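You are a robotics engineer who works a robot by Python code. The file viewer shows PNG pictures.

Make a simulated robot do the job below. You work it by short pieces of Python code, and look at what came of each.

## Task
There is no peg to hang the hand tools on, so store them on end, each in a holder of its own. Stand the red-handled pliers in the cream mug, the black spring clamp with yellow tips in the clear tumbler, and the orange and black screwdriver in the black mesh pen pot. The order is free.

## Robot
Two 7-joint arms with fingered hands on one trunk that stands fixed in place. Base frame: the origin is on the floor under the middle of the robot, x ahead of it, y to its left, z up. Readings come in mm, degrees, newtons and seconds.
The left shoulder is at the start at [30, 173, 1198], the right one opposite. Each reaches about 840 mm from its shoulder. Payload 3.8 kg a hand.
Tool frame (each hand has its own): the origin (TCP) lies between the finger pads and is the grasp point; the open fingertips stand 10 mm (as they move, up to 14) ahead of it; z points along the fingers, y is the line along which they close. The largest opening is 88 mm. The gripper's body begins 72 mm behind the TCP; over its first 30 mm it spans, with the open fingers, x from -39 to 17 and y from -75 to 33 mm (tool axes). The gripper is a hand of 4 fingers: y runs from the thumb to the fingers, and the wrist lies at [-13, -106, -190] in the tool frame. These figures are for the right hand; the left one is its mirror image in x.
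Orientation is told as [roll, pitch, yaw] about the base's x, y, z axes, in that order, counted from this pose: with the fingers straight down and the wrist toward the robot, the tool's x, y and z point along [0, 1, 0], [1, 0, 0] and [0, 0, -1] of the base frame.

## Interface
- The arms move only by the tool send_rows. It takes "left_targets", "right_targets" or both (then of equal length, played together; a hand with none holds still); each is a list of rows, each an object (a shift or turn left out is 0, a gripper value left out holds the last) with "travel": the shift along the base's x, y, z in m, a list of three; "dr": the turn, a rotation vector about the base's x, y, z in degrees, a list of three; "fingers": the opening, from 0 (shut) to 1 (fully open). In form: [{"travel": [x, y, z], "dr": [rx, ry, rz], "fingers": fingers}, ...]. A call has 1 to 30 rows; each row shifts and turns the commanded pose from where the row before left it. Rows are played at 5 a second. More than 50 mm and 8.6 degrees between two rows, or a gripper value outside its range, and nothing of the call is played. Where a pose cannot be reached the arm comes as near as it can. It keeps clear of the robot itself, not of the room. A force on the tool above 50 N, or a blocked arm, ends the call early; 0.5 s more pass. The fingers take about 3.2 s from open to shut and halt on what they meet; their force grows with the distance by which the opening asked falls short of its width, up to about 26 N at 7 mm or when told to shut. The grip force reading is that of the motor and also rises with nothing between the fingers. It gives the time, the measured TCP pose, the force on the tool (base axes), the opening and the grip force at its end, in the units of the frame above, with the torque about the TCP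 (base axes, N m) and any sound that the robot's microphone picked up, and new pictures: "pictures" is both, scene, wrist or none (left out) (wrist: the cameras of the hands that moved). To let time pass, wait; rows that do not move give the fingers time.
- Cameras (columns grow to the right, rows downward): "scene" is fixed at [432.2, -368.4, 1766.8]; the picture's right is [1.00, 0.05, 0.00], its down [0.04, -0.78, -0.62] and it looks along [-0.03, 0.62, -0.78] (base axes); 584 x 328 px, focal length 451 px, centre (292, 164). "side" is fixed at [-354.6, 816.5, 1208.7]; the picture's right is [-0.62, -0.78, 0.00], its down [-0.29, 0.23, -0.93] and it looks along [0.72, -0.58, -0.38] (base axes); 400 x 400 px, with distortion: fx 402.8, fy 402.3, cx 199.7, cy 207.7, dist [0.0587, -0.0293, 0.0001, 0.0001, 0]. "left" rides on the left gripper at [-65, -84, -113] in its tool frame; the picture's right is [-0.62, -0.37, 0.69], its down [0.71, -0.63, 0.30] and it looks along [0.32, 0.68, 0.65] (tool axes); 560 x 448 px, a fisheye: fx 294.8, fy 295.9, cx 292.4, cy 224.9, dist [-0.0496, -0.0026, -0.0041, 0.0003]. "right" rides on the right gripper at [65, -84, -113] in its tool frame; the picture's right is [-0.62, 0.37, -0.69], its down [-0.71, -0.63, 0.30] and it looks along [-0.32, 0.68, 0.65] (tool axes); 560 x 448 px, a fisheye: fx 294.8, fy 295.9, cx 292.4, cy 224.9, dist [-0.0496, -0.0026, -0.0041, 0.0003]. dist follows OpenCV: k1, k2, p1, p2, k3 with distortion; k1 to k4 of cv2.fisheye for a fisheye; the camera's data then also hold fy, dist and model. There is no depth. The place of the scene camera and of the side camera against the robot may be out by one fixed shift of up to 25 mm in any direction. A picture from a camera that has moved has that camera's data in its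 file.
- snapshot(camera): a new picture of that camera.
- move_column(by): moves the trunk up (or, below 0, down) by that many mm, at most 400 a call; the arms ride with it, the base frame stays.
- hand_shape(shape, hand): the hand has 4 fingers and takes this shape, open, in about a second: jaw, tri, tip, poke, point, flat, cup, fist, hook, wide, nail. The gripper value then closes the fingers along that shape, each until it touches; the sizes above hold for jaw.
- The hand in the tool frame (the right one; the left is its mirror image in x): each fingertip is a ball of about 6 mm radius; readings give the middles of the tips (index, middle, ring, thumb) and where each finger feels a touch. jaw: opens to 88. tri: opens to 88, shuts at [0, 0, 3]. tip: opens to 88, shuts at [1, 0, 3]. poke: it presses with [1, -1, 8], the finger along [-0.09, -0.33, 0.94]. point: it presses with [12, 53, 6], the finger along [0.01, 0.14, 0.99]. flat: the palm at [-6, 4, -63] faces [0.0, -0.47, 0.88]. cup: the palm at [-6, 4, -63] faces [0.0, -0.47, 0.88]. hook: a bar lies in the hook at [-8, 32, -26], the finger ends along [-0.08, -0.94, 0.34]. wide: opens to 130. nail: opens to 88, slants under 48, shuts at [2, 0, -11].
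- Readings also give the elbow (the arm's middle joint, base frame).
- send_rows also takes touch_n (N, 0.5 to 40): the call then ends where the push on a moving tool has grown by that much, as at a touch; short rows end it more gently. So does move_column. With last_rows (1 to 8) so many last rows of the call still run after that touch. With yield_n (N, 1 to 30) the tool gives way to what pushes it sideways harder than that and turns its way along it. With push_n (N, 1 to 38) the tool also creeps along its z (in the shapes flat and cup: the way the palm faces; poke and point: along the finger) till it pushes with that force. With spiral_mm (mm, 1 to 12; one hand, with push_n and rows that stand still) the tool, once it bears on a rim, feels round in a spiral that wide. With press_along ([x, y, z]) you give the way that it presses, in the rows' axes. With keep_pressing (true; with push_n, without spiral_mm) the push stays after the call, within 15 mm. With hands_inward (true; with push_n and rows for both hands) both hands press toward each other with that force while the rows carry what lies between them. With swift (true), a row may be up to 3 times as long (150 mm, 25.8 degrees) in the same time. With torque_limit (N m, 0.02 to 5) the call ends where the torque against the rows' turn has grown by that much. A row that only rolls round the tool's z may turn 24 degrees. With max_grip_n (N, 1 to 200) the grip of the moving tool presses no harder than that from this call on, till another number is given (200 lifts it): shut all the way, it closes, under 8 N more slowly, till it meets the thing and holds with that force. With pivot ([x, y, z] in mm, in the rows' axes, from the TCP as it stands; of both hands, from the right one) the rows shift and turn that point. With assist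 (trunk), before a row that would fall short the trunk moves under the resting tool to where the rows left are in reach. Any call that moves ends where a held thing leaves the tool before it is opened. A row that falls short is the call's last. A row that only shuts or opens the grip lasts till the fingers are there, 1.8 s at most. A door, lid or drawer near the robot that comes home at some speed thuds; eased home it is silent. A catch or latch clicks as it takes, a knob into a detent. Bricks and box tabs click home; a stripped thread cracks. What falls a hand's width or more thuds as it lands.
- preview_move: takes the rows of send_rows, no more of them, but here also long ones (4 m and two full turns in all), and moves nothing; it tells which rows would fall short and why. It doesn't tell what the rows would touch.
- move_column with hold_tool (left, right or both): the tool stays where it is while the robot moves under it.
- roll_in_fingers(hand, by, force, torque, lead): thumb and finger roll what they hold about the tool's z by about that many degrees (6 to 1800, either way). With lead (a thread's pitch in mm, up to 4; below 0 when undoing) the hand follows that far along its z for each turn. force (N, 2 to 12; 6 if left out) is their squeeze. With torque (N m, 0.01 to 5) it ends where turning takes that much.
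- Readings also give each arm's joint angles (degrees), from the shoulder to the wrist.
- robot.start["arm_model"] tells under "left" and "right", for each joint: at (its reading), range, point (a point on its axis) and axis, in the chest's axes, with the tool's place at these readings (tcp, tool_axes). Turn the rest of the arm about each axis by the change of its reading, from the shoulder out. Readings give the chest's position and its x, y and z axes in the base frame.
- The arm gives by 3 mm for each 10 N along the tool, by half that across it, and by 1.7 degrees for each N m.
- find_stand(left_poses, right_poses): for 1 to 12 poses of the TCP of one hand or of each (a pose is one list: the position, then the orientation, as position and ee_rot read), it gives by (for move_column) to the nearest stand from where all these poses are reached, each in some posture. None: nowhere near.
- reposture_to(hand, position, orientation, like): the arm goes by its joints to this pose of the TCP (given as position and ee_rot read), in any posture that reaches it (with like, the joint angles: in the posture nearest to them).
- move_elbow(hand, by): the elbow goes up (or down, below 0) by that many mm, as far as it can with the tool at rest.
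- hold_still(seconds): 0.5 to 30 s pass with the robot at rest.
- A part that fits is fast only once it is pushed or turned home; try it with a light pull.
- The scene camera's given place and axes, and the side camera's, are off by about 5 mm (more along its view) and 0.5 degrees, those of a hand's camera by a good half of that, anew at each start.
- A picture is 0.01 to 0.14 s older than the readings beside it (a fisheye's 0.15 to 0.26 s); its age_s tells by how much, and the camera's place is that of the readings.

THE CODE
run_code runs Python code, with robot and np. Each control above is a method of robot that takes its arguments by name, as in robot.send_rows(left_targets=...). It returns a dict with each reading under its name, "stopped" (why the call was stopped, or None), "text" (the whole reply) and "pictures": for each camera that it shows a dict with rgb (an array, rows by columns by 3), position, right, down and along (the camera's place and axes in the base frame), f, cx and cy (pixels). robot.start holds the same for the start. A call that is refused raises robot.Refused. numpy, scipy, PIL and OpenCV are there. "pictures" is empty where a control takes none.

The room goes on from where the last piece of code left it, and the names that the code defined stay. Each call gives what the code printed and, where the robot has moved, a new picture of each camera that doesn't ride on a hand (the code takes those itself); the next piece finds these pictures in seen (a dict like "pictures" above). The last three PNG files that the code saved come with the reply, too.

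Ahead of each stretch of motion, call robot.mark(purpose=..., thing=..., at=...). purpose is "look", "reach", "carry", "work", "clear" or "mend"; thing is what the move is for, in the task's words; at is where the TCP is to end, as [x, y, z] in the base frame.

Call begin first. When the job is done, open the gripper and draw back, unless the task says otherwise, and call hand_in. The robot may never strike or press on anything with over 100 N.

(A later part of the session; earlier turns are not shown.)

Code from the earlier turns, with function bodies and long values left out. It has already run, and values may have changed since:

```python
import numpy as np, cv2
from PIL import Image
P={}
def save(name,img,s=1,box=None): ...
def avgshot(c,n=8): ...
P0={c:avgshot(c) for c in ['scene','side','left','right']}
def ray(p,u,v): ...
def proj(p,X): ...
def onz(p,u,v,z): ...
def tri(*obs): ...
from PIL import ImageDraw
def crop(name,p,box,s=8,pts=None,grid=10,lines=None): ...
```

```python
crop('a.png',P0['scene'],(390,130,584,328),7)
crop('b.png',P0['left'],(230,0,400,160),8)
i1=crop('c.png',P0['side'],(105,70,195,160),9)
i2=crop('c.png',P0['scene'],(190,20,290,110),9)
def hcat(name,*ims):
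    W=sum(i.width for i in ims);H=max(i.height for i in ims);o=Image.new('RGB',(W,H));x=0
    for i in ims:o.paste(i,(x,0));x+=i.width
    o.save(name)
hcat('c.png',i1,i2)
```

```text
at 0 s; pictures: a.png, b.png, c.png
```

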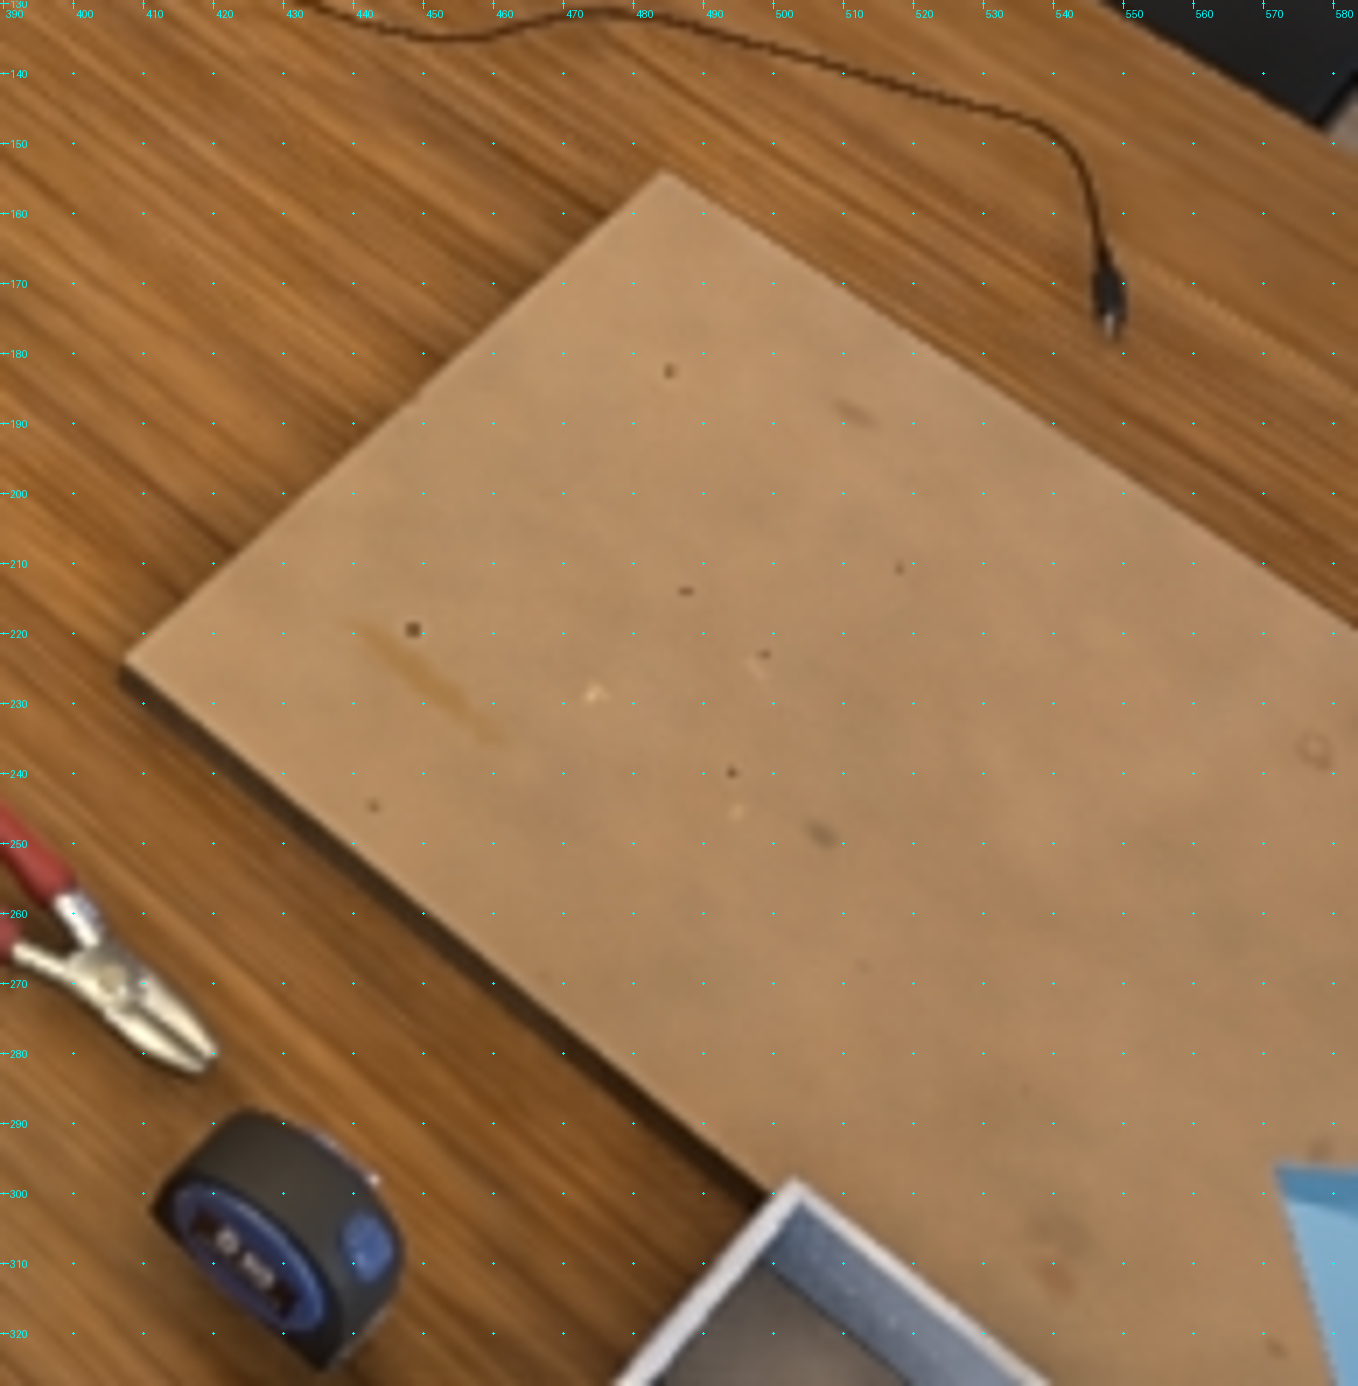

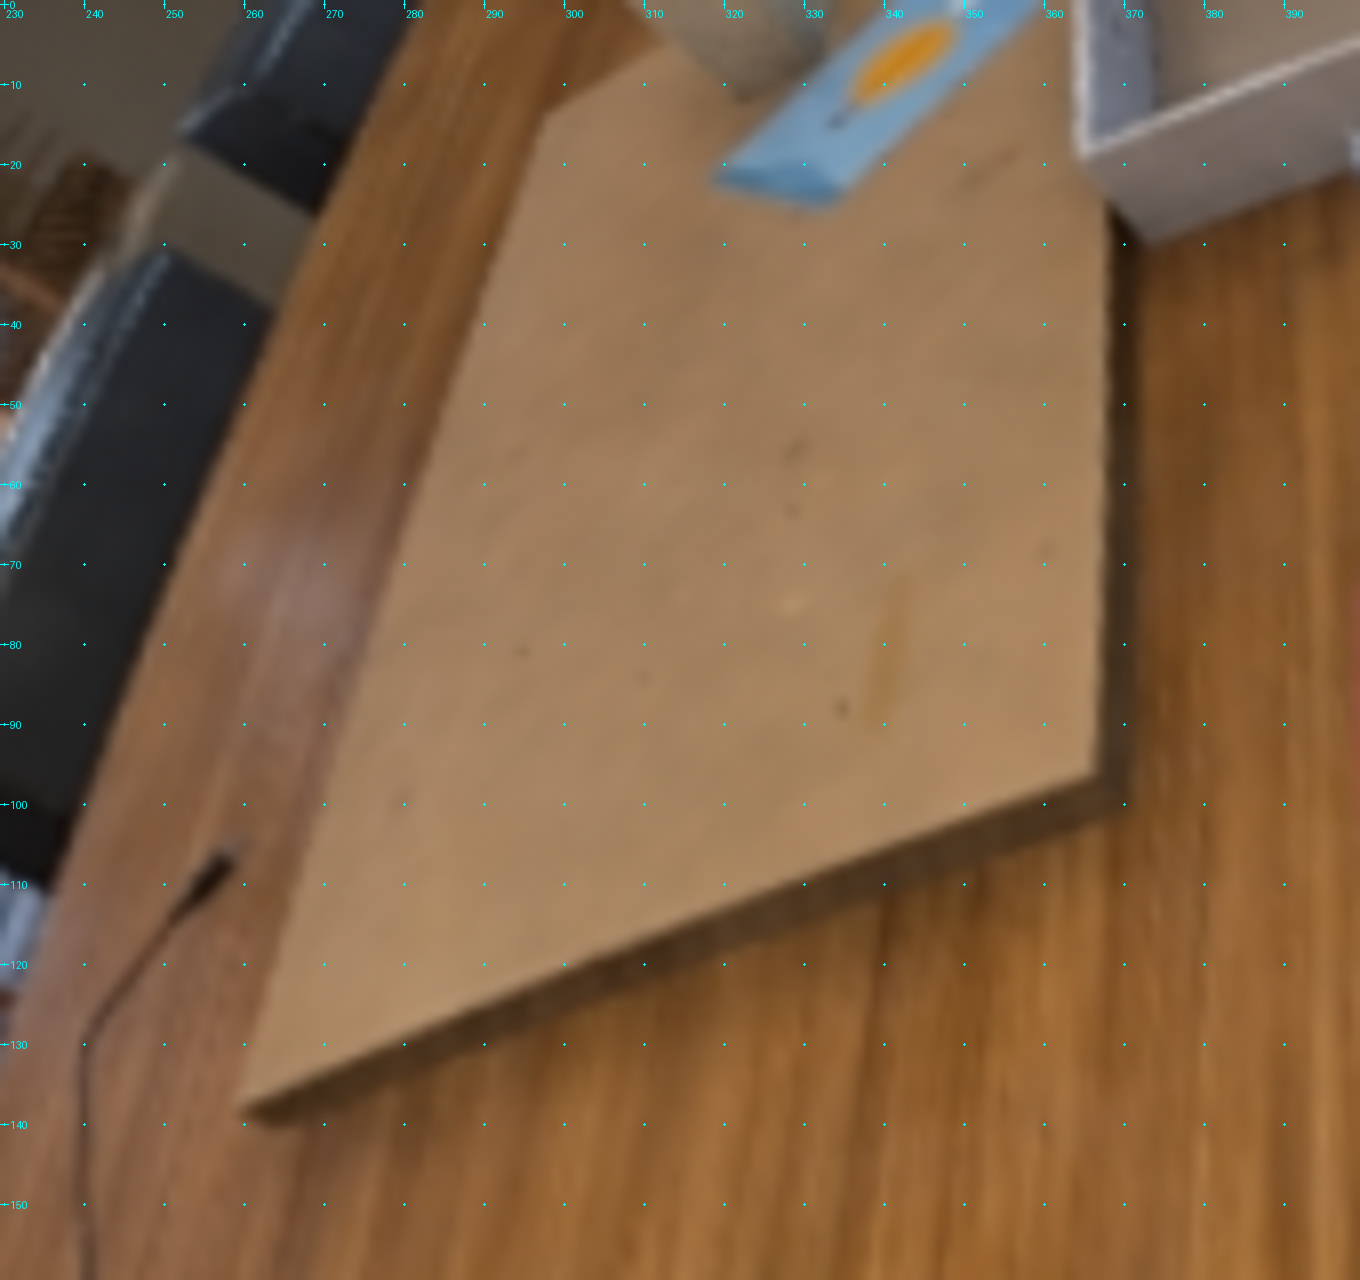

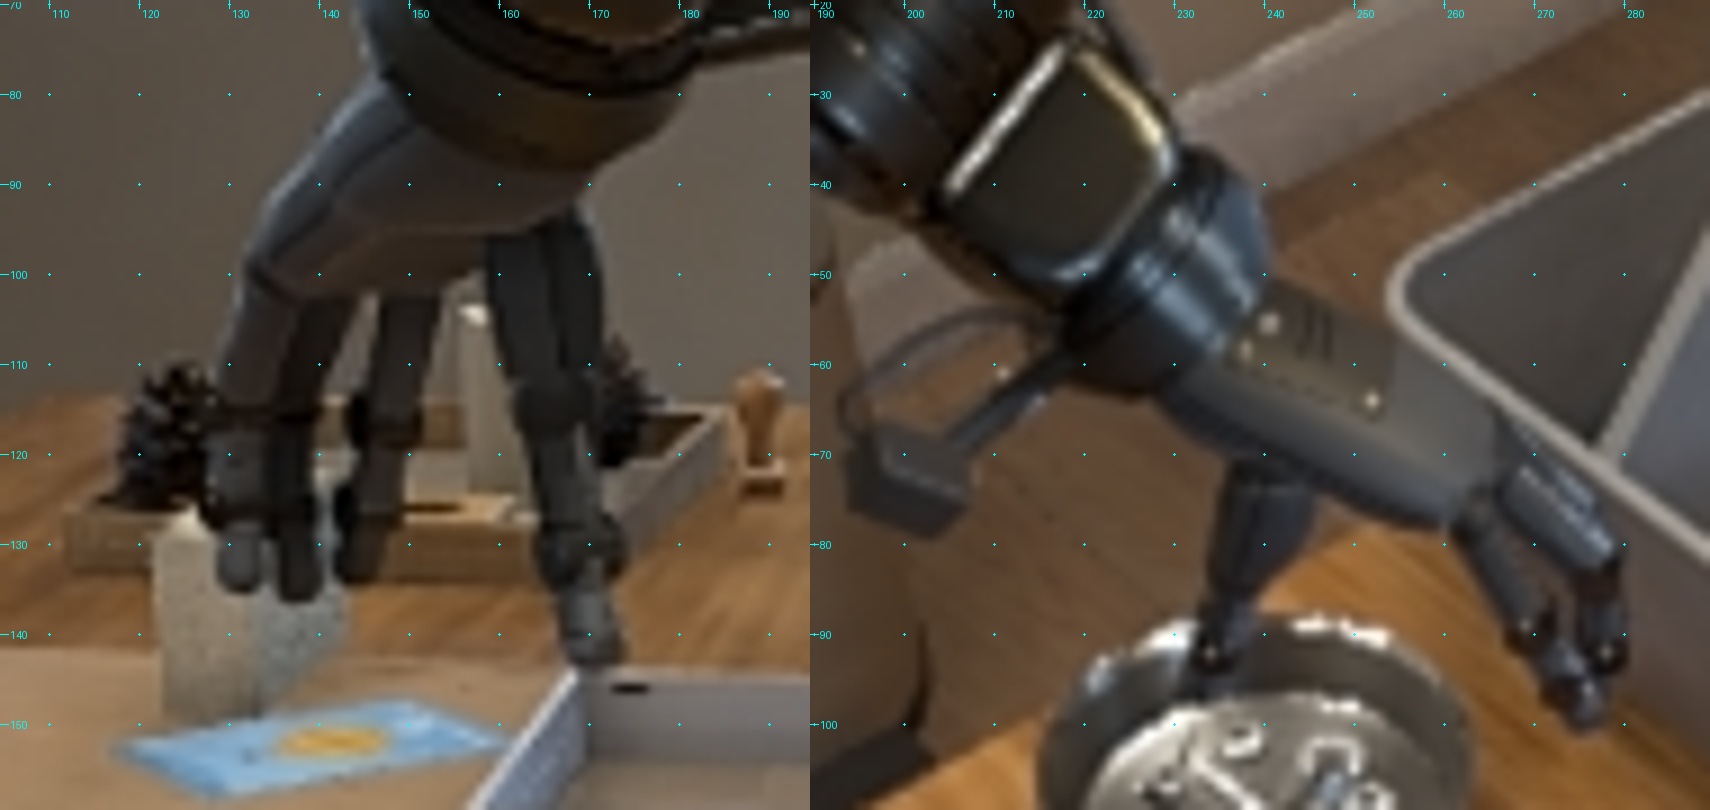

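```python
from scipy.optimize import least_squares
from scipy.spatial.transform import Rotation as Rot
OBS={
'A':dict(scene=(254.0,252.1),left=(556.1,167.5),side=(243.6,228.8)),
'B':dict(scene=(284.1,222.0),left=(492.8,183.0),side=(200.5,229.2)),
'C':dict(scene=(332.9,260.0),left=(468.2,99.2),side=(199.7,205.6)),
'D':dict(scene=(303.7,293.3),left=(520.4,84.7),side=(237.4,205.5)),
'knot':dict(scene=(263,159.8),left=(427,324.5),side=(148.2,265.8)),
'knot2':dict(scene=(364.5,319.3),left=(474.2,43),right=(2.5,176.6)),
'b1':dict(scene=(407.0,223.6),left=(366.2,96.0),side=(136.6,190.8)),
'b2':dict(scene=(484.5,153.7),left=(259,137.7),side=(30.3,187.4)),
't1':dict(scene=(503,297.5),left=(364.5,19.5),right=(114.5,64.3),side=(155.8,160)),
's1':dict(scene=(571.3,295.7),left=(334,25.5),right=(160.3,46.3),side=(128,158.3)),
's2':dict(left=(318,22.3),right=(189.3,38.7),side=(116.5,152.5)),
'd1':dict(scene=(448.5,219.5),left=(334.8,88)),
'd2':dict(scene=(494,239.9),left=(328.5,63.3),right=(90.2,31)),
'd3':dict(scene=(443,244.7),left=(360.3,68.3),right=(48.6,55)),
'd4':dict(scene=(507,248.7),left=(329,55.7),right=(102.3,32.8)),
't2':dict(side=(214.5,161),right=(94.5,154.5)),
't3':dict(side=(218.2,145.5),right=(222.8,174)),
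't4':dict(side=(168,144.3),right=(216.7,92.3)),
'sdhole':dict(scene=(286.8,168.3),left=(417,257.5),side=(149.5,234.7)),
'sdtip':dict(scene=(260.4,128.6),left=(370,383.3)),
'fer':dict(scene=(209.7,184.0),left=(535.5,351),side=(224,275.3)),
'piv':dict(scene=(405.3,269.7),left=(407.7,59.6)),
'cpiv':dict(scene=(199.5,134.8),side=(175.7,311.8)),
}
R0=np.array([[0,1,0],[1,0,0],[0,0,-1.]]).T
def toolR(rpy): return Rot.from_euler('xyz',rpy,degrees=True).as_matrix()@R0
tips=np.array(robot.start['left_position'])+np.array(robot.start['left_fingertips'])@toolR(robot.start['left_ee_rot']).T
FIX=[(tips[2],'side',(131.2,132.7),0.7),(tips[1],'side',(137.7,134),0.7),(tips[0],'side',(144.3,131.7),0.7),(tips[3],'side',(170.3,140.5),1),(tips[0],'scene',(275.3,98),1),(tips[3],'scene',(233.5,95),1.2)]
cams=['scene','side','left','right']
def adj(p,d):
    q=dict(p); R=Rot.from_rotvec(d[3:6],degrees=True).as_matrix()
    q['position']=p['position']+d[:3]
    for k in('right','down','along'): q[k]=R@p[k]
    return q
names=list(OBS)
X0=np.array([tri(*[(P0[c],*uv) for c,uv in OBS[n].items()])[0] for n in names])
flat=['A','B','C','D','knot','knot2']
def res(x):
    D=x[:24].reshape(4,6); zt=x[24]; X=x[25:].reshape(-1,3)
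    Q={c:adj(P0[c],D[i]) for i,c in enumerate(cams)}; r=[]
    for n,Xi in zip(names,X):
        for c,uv in OBS[n].items(): r+=list((proj(Q[c],Xi)[0]-uv)/0.5)
        if n in flat: r.append((Xi[2]-zt-(0.5 if len(n)==1 else 0))/0.4)
    for Xf,c,uv,s in FIX: r+=list((proj(Q[c],Xf)[0]-uv)/s)
    for i,c in enumerate(cams):
        r+=list(D[i,:3]/(14 if i<2 else 2.5))+list(D[i,3:]/(0.5 if i<2 else 0.3))
    return np.array(r)
x0=np.r_[np.zeros(24),750,X0.ravel()]
s=least_squares(res,x0); x=s.x
cov=np.linalg.inv(s.jac.T@s.jac); sd=np.sqrt(np.diag(cov))
print(s.cost,len(s.fun)-len(x)); print(x[:24].reshape(4,6).round(2)); print(sd[:24].reshape(4,6).round(2)); print('table',x[24],sd[24])
for n,Xi,e in zip(names,x[25:].reshape(-1,3),sd[25:].reshape(-1,3)): print(n,Xi.round(1),e.round(1))
DC=dict(zip(cams,x[:24].reshape(4,6))); Q={c:adj(P0[c],DC[c]) for c in cams}; ZT=x[24]
print(s.fun.round(1))
```

```text
9.004779472772265 76
[[-9.98 13.05 -4.05 -0.22  0.05  0.31]
 [-4.01  7.12 -6.22  0.13  0.13 -0.11]
 [ 0.6   0.93 -1.52 -0.09  0.06 -0.15]
 [ 2.07 -0.6  -0.71 -0.05 -0.04 -0.13]]
[[4.94 5.42 5.03 0.27 0.24 0.19]
 [4.65 3.21 3.02 0.2  0.19 0.18]
 [1.48 1.57 1.55 0.19 0.18 0.17]
 [1.96 2.3  2.11 0.21 0.22 0.2 ]]
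table 760.7364057485205 1.9669431761297014
A [299.9 150.6 761.2] [1.7 1.8 2. ]
B [367.9 238.1 761.2] [1.7 1.5 2. ]
C [493.5 138.9 761.3] [2.  1.8 2. ]
D [426.   52.2 761.2] [1.9 2.1 2. ]
knot [295.2 439.5 760.8] [1.7 1.5 2. ]
knot2 [ 5.634e+02 -2.000e-01  7.607e+02] [2.3 2.2 2. ]
b1 [678.6 241.1 778.6] [2.6 1.9 2.4]
b2 [920.9 481.6 777.2] [3.7 2.6 3.1]
t1 [862.7  49.2 802.7] [3.4 2.4 2.7]
s1 [1029.7   71.4  777.3] [4.5 2.7 3.3]
s2 [1138.    66.3  778.8] [5.8 3.  3.7]
d1 [784.9 259.2 778.3] [3.1 2.1 2.9]
d2 [886.3 205.9 778.5] [3.6 2.4 3. ]
d3 [760.  186.3 778.3] [3.  2.1 2.7]
d4 [912.4 183.4 778.2] [3.8 2.4 3.1]
t2 [ 710.7 -103.9  806. ] [2.8 2.5 3. ]
t3 [ 891.3 -279.2  803.2] [4.9 3.3 4.1]
t4 [1041.8 -128.3  802.7] [5.6 3.1 3.8]
sdhole [366.6 389.6 792.1] [1.6 1.4 2. ]
sdtip [275.8 557.9 761.7] [1.9 3.7 5.6]
fer [159.4 343.9 766.1] [1.9 1.5 2.1]
piv [663.1 118.  773.2] [2.6 2.1 2.6]
cpiv [104.5 503.8 783.9] [2.4 1.8 2.2]
[-0.4 -0.5 -0.1 -0.3  0.1 -0.  -0.2 -0.5  0.5 -0.2  0.1 -0.3 -0.3 -0.
  0.2  0.3 -0.1  0.3  0.2  0.1  0.1  0.  -0.2  0.2 -0.2 -0.1 -0.1 -0.1
  0.   0.2 -0.2 -0.   0.1  0.3  0.1  0.1 -0.3  0.3  0.   0.3  0.   0.
  0.2 -0.4  0.4 -0.  -0.1 -0.   0.1  0.4  0.2  0.7 -0.  -0.8 -0.5 -0.1
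 -0.3 -0.1  0.6  0.   0.2  0.4  0.1  0.8 -1.3 -0.1 -0.8 -0.2  0.5  0.3
  0.1 -0.4 -0.2  0.2 -0.4 -0.   0.3 -0.5  0.6 -0.  -0.  -0.1 -0.1 -0.1
  0.1  0.2  0.2 -0.3  0.6  0.1  0.1 -0.2 -0.1 -0.   0.1  0.1  0.2 -0.1
  0.1  0.   0.  -0.  -0.2 -0.2 -0.   0.1 -0.  -0.  -0.   0.   0.1 -0.4
  0.1 -0.1  0.1  0.2 -0.3  0.3 -0.2 -0.1  0.1  0.1 -0.4  0.   0.6 -0.1
  0.3 -0.3  0.4 -0.  -0.4  0.3 -0.3 -0.1  0.  -0.3 -0.3 -0.2 -0.3  0.8
  0.   0.   0.4  0.7 -0.   0.1 -0.7  0.9 -0.3 -0.4  0.1  0.6 -0.3  0.5
 -0.4  0.3  0.3 -0.2  0.2  0.4 -0.6 -0.3  0.2 -0.5  0.8 -0.2 -0.3 -0.2
 -0.1 -0.4]
at 0 s; pictures: none, as the robot has not moved
```

```python
def fitcirc(obs,x0,z=None):
    def r(x):
        zz=x[3] if z is None else z
        return [np.linalg.norm(onz(p,u,v,zz)[:2]-x[:2])-x[2] for p,pts in obs for u,v in pts]
    s=least_squares(r,x0 if z is None else x0[:3]); print(s.x.round(1),s.fun.round(1)); return s.x
def circ(x,y,r,z,n=60):
    a=np.linspace(0,2*np.pi,n); return np.c_[x+r*np.cos(a),y+r*np.sin(a),np.full(n,z)]
S,L,D=Q['scene'],Q['left'],Q['side']
mug=fitcirc([(S,[(285.2,183.5),(316.7,183.5),(301,170.3),(301,196.8)]),(L,[(399.5,172),(459.5,163),(433,137.5),(425,196.5)]),(D,[(155,195.5),(187.8,195.2),(171,189.8),(171,201.5)])],[400,290,40,860])
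tum=fitcirc([(S,[(343.8,266),(379.3,266),(361,249.8),(362,282.5)]),(L,[(422,38),(462.5,32),(445,20.8),(436,48)])],[560,100,40,860])
pot=fitcirc([(S,[(329,112),(358,112),(343,101.2),(343,123)]),(L,[(287.5,248),(253,259),(266,278)]),(D,[(32.7,208),(71.3,204),(55,199.3),(50,214.5)])],[500,550,40,860])
potb=fitcirc([(S,[(327.3,134),(354.3,134),(341,144)]),(L,[(325.3,260),(305,286.5),(308,242)]),(D,[(75.7,241),(52,252)])],[500,550,40],z=ZT+1)
tumb=fitcirc([(S,[(344,288),(356,297),(368,292)]),(L,[(445,75),(463,83),(473,70)])],[560,100,30],z=ZT+5)
print('pliers')
for n,a,b in [('h1 end',(368.3,229.5),(404.7,111.3)),('h2 end',(357.3,239.5),(425,106)),('h1 start',(398.7,256.8),(403.8,71)),('h2 start',(391,265.2),(414.7,67.7)),('tip',(419.5,281.5),(406.5,48))]:
    print(n,tri((S,*a),(L,*b)),onz(S,*a,ZT+7).round(1),onz(L,*b,ZT+7).round(1))
print('sd')
for n,b,z in [('butt',(420.5,249),ZT+17),('collar',(398,321),ZT+11),('tip',(370,383.3),ZT+2),('wl',(407.5,256),ZT+16),('wr',(430.5,262),ZT+16),('ml',(402,275),ZT+14),('mr',(423,283),ZT+14),('nl',(396,300),ZT+12),('nr',(412,305),ZT+12)]:
    print(n,onz(L,*b,z).round(1))
print('clamp')
for n,o in [('tipA',[(S,230.5,141.5),(L,435,402),(D,154.5,287.7)]),('tipB',[(S,210.5,157.5),(L,491,400),(D,197.3,286)]),('yA',[(S,218.3,134.7),(L,429.5,436.5),(D,155,299)]),('yB',[(S,200.5,149),(L,481,436),(D,196.5,297.5)]),('jaw',[(S,185.7,125.3),(D,175.7,334)])]:
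    print(n,tri(*o))
# rectified top views
def rect(p,cx,cy,z,w=260,s=4):
    g=(np.arange(w*s)+.5)/s-w/2
    Xg,Yg=np.meshgrid(cx+g,cy-g)
    uv=proj(p,np.c_[Xg.ravel(),Yg.ravel(),np.full(Xg.size,z)]).astype(np.float32).reshape(w*s,w*s,2)
    im=Image.fromarray(cv2.remap(p['rgb'],uv[...,0],uv[...,1],cv2.INTER_CUBIC)); d=ImageDraw.Draw(im)
    for X in range(int(-(-(cx-w/2)//20)*20),int(cx+w/2),20):
        px=(X-cx+w/2)*s; d.text((px-8,2),str(X),fill=(0,255,255))
        for Y in range(int(-(-(cy-w/2)//20)*20),int(cy+w/2),20):
            py=(cy+w/2-Y)*s; d.ellipse([px-1,py-1,px+1,py+1],fill=(0,255,255)); d.text((2,py-5),str(Y),fill=(0,255,255))
    return im
hcat('a.png',rect(S,620,140,ZT+8,220),rect(L,620,140,ZT+8,220))
hcat('b.png',rect(S,130,490,ZT+18,220),rect(L,130,490,ZT+18,220))
hcat('c.png',crop('c.png',S,(330,235,395,305),12,lines=[circ(*tum),circ(tum[0],tum[1],33,ZT)]),crop('c.png',D,(175,150,230,220),12,lines=[circ(*tum),circ(tum[0],tum[1],33,ZT)]))
```

```text
[408.4 296.6  40.1 855.1] [-0.6 -1.5 -0.4  0.9  0.5 -0.3 -0.8 -0.2  0.4 -0.1  1.2  0.9]
[549.  84.  39. 852.] [-0.5 -0.1 -0.3 -0.5 -0.2  0.3  0.6  0.7]
[517.5 549.5  42.7 855.3] [-1.5 -2.2 -0.3  0.9 -1.7 -1.4  0.2 -0.6 -1.8  4.5  4.1]
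[517.9 550.6  41.2] [-0.4 -1.5 -0.7  0.1 -0.8  2.  -0.1  1.5]
[549.   86.2  35.3] [ 0.2  3.3 -0.3 -2.4  4.7 -5.5]
pliers
h1 end (array([582.5, 225.9, 765.9]), [0.3, 0.3]) [582.  224.6 767.7] [581.1 226.5 767.7]
h2 end (array([553.8, 196. , 765.7]), [0.2, 0.2]) [553.4 194.7 767.7] [552.2 196.9 767.7]
h1 start (array([649.8, 149.6, 773.3]), [0.6, 0.6]) [651.6 153.  767.7] [655.6 146.4 767.7]
h2 start (array([631.9, 129.7, 771.1]), [1.7, 1.7]) [631.2 129.9 767.7] [637.6 128.4 767.7]
tip (array([692.1,  89.1, 773.8]), [0.6, 0.6]) [694.2  92.2 767.7] [699.2  84.7 767.7]
sd
butt [378.1 380.2 777.7]
collar [324.5 467.2 771.7]
tip [275.6 557.3 762.7]
wl [385.4 400.6 776.7]
wr [354.  381.4 776.7]
ml [371.3 423.7 774.7]
mr [340.5 407.4 774.7]
nl [350.3 452.2 772.7]
nr [328.4 437.9 772.7]
clamp
tipA (array([196.5, 485.8, 777.2]), [2.8, 3.2, 1.0])
tipB (array([149.4, 422.3, 779.3]), [2.5, 2.0, 1.3])
yA (array([157.2, 510.2, 782.7]), [2.0, 2.2, 0.7])
yB (array([114.8, 451.7, 783.8]), [2.5, 2.2, 0.6])
jaw (array([ 57.7, 537.4, 785.8]), [0.4, 0.4])
at 0 s; pictures: a.png, b.png, c.png
```

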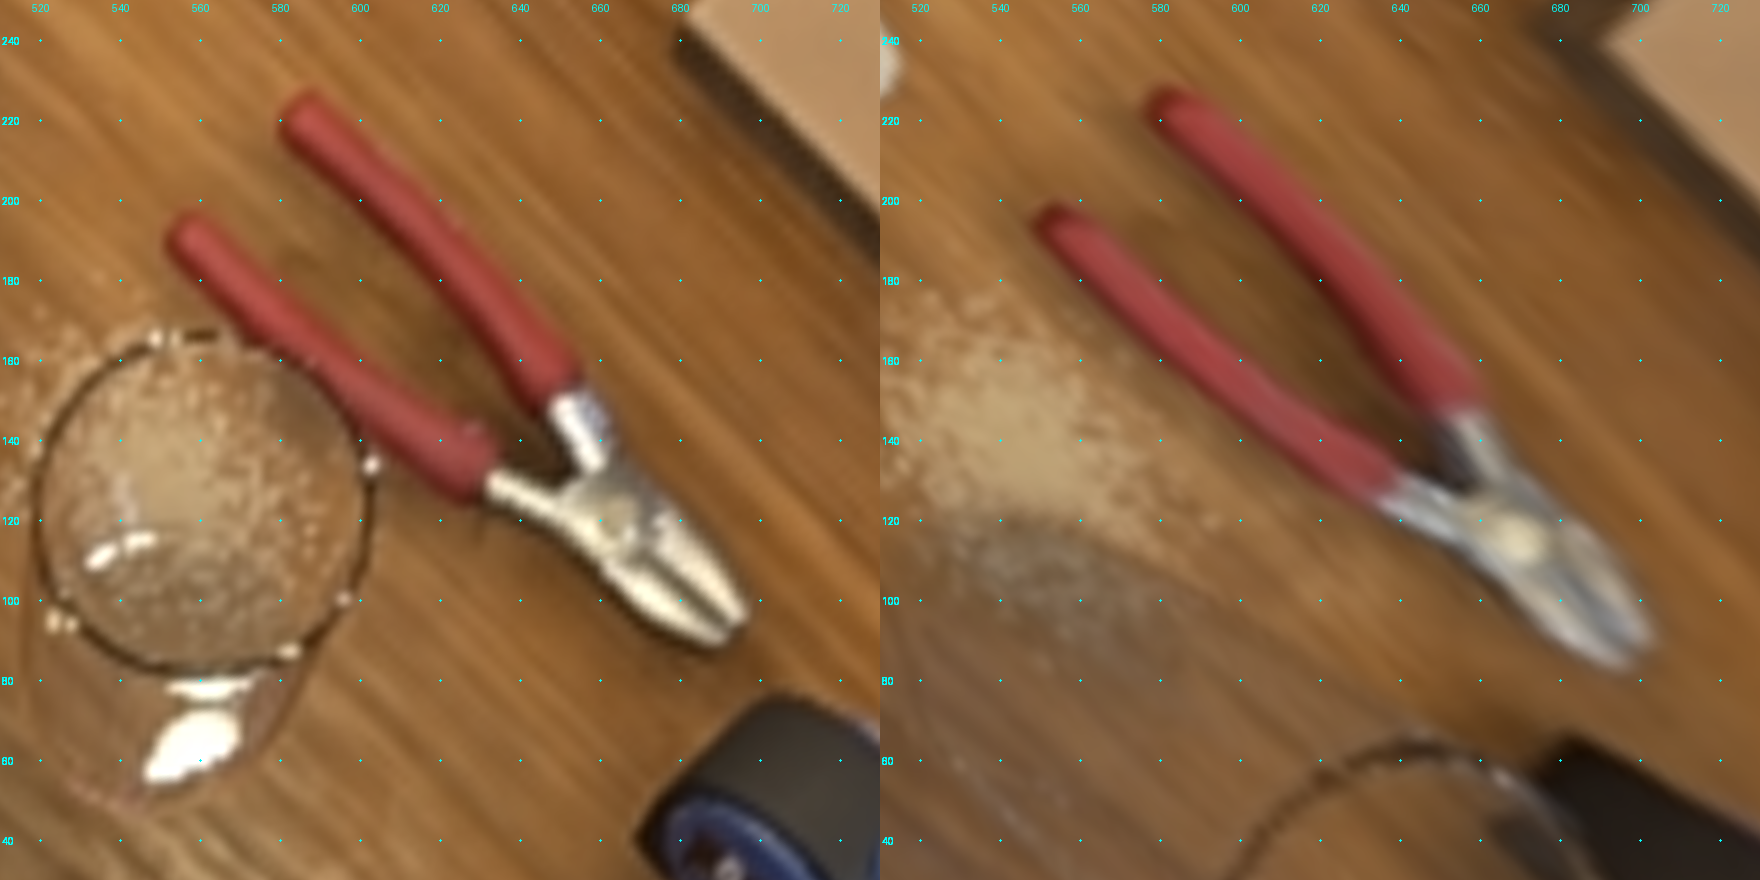

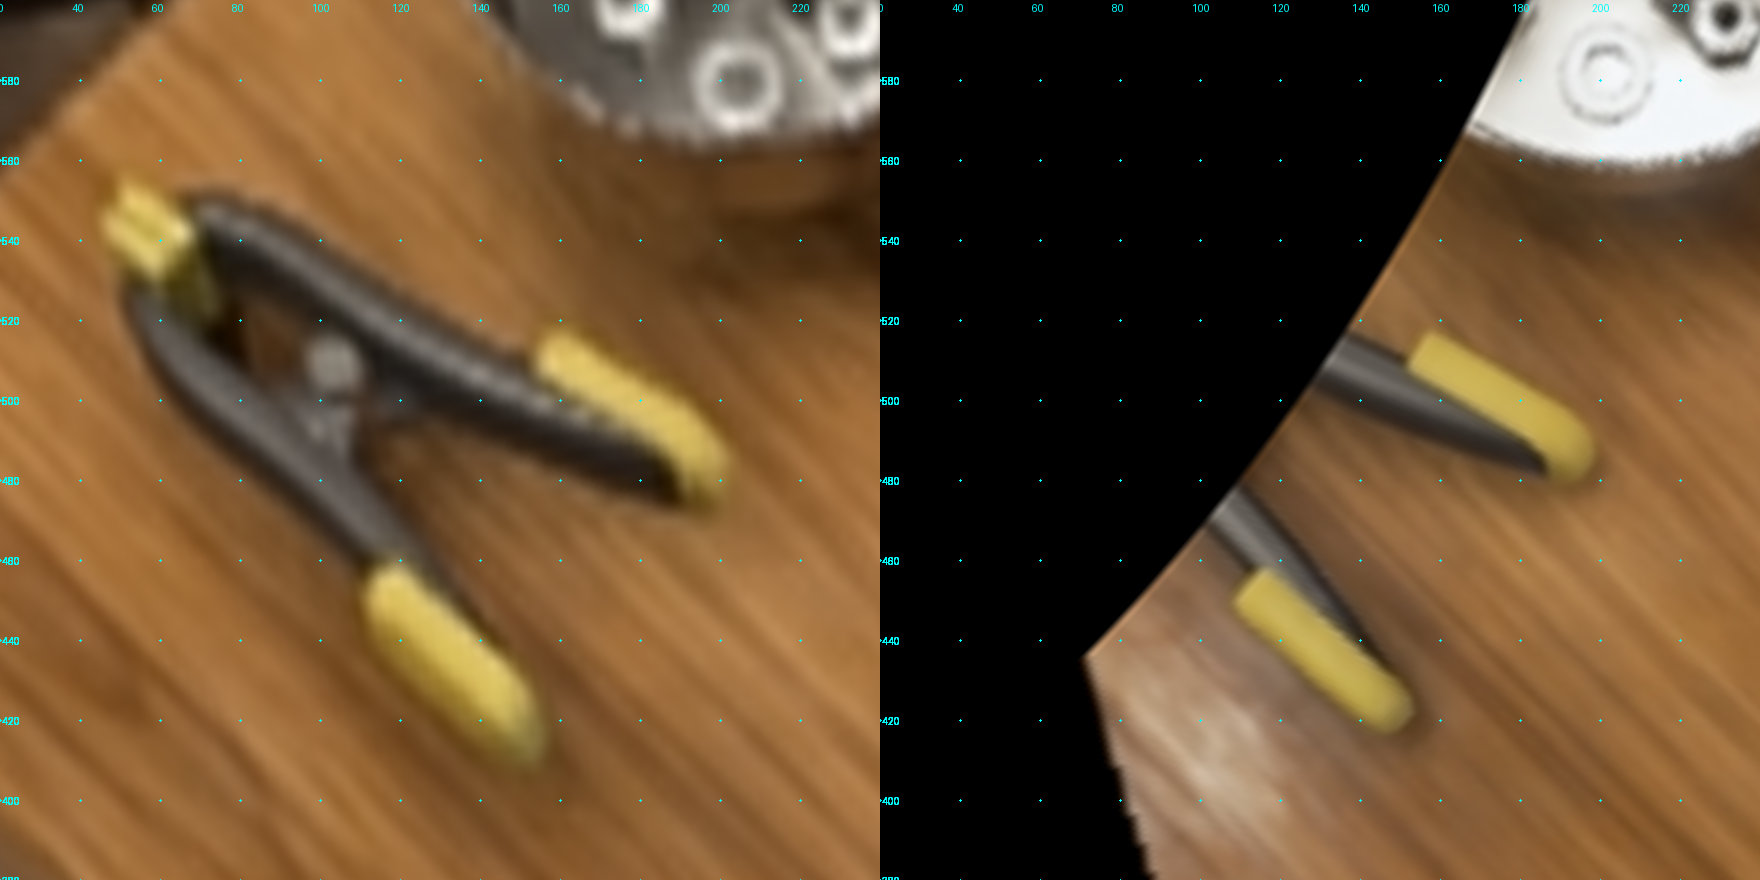

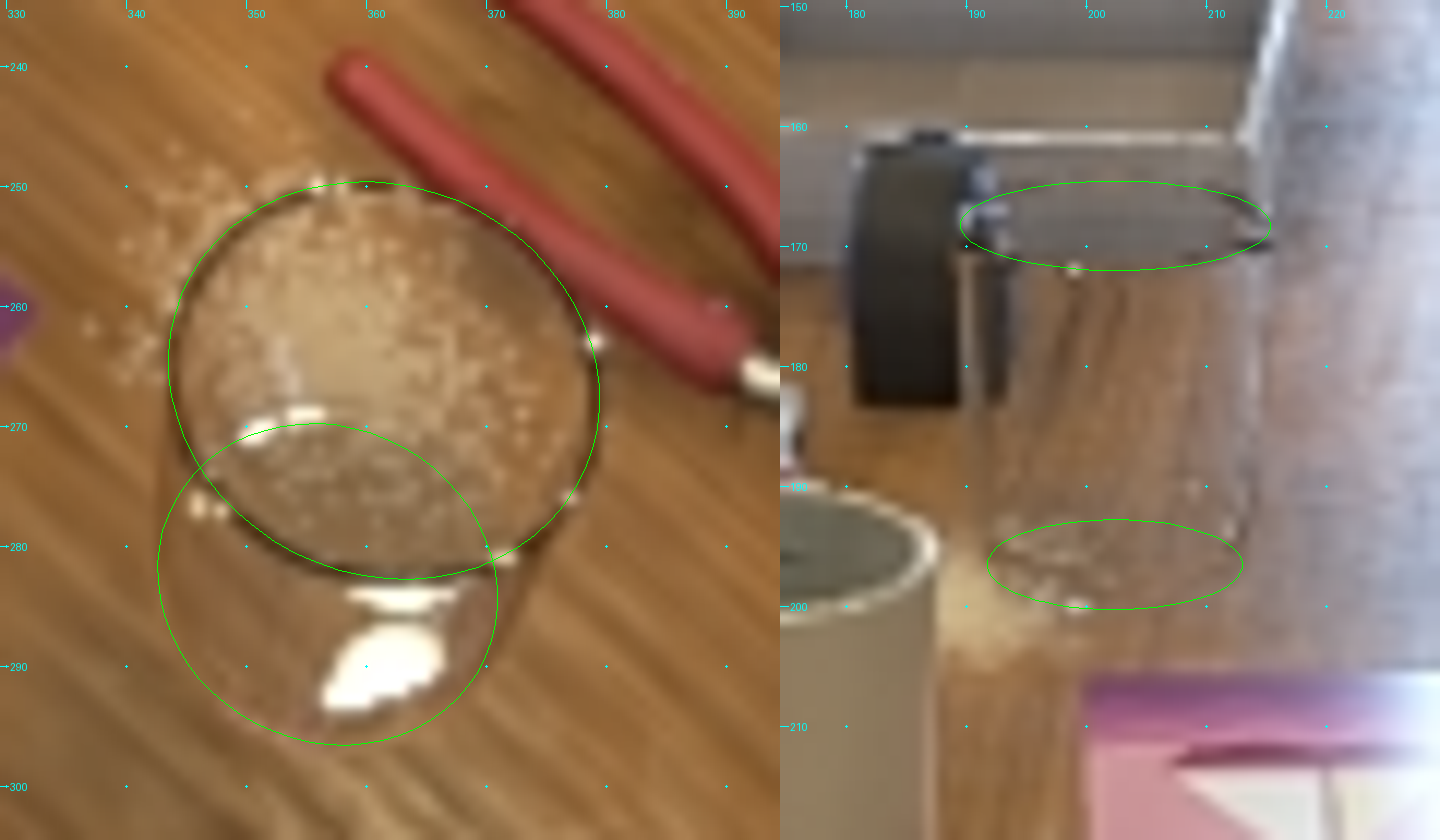

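```python
pL=np.array(robot.start['left_position']); RL=toolR(robot.start['left_ee_rot'])
W=np.array([12.5,-106,-190.]); ax=np.array([0,.602,.7985]); e1=np.array([1.,0,0]); e2=np.cross(ax,e1)
def ring(s,r,n=40):
    a=np.linspace(0,2*np.pi,n)[:,None]; return W+ax*s+r*(np.cos(a)*e1+np.sin(a)*e2)
rings=[ring(0,42),ring(45,42),ring(70,38),ring(90,28)]
ln=[pL+r@RL.T for r in rings]
hcat('a.png',crop('a.png',S,(150,0,300,115),6,lines=ln),crop('a.png',D,(105,0,245,150),6,lines=ln))
hcat('b.png',crop('b.png',S,(150,0,300,115),6),crop('b.png',D,(105,0,245,150),6))
for r in rings: print(r[r[:,2].argmax()].round(0))
print(onz(L,257,352,ZT+120),tri((S,306,90),(D,42,222)))
bowl=fitcirc([(S,[(214.5,107),(264,104),(238,122.5),(242,88)]),(L,[(345,397.5),(303,440),(392,440)]),(D,[(35,309),(129.5,295),(92,276),(75,330.5)])],[200,620,70,800])
```

```text
[  11. -140. -165.]
[  11. -112. -129.]
[  11.  -94. -111.]
[  11.  -74. -101.]
[377.65081678 625.34834814 880.73640575] (array([407.9, 609.8, 873.9]), [2.3, 2.3])
[208.1 618.6  75.2 801. ] [-0.7 -0.1  0.6 -3.1 -2.   3.2 -0.6 -0.2  0.8  1.1  1.1]
at 0 s; pictures: a.png, b.png
```

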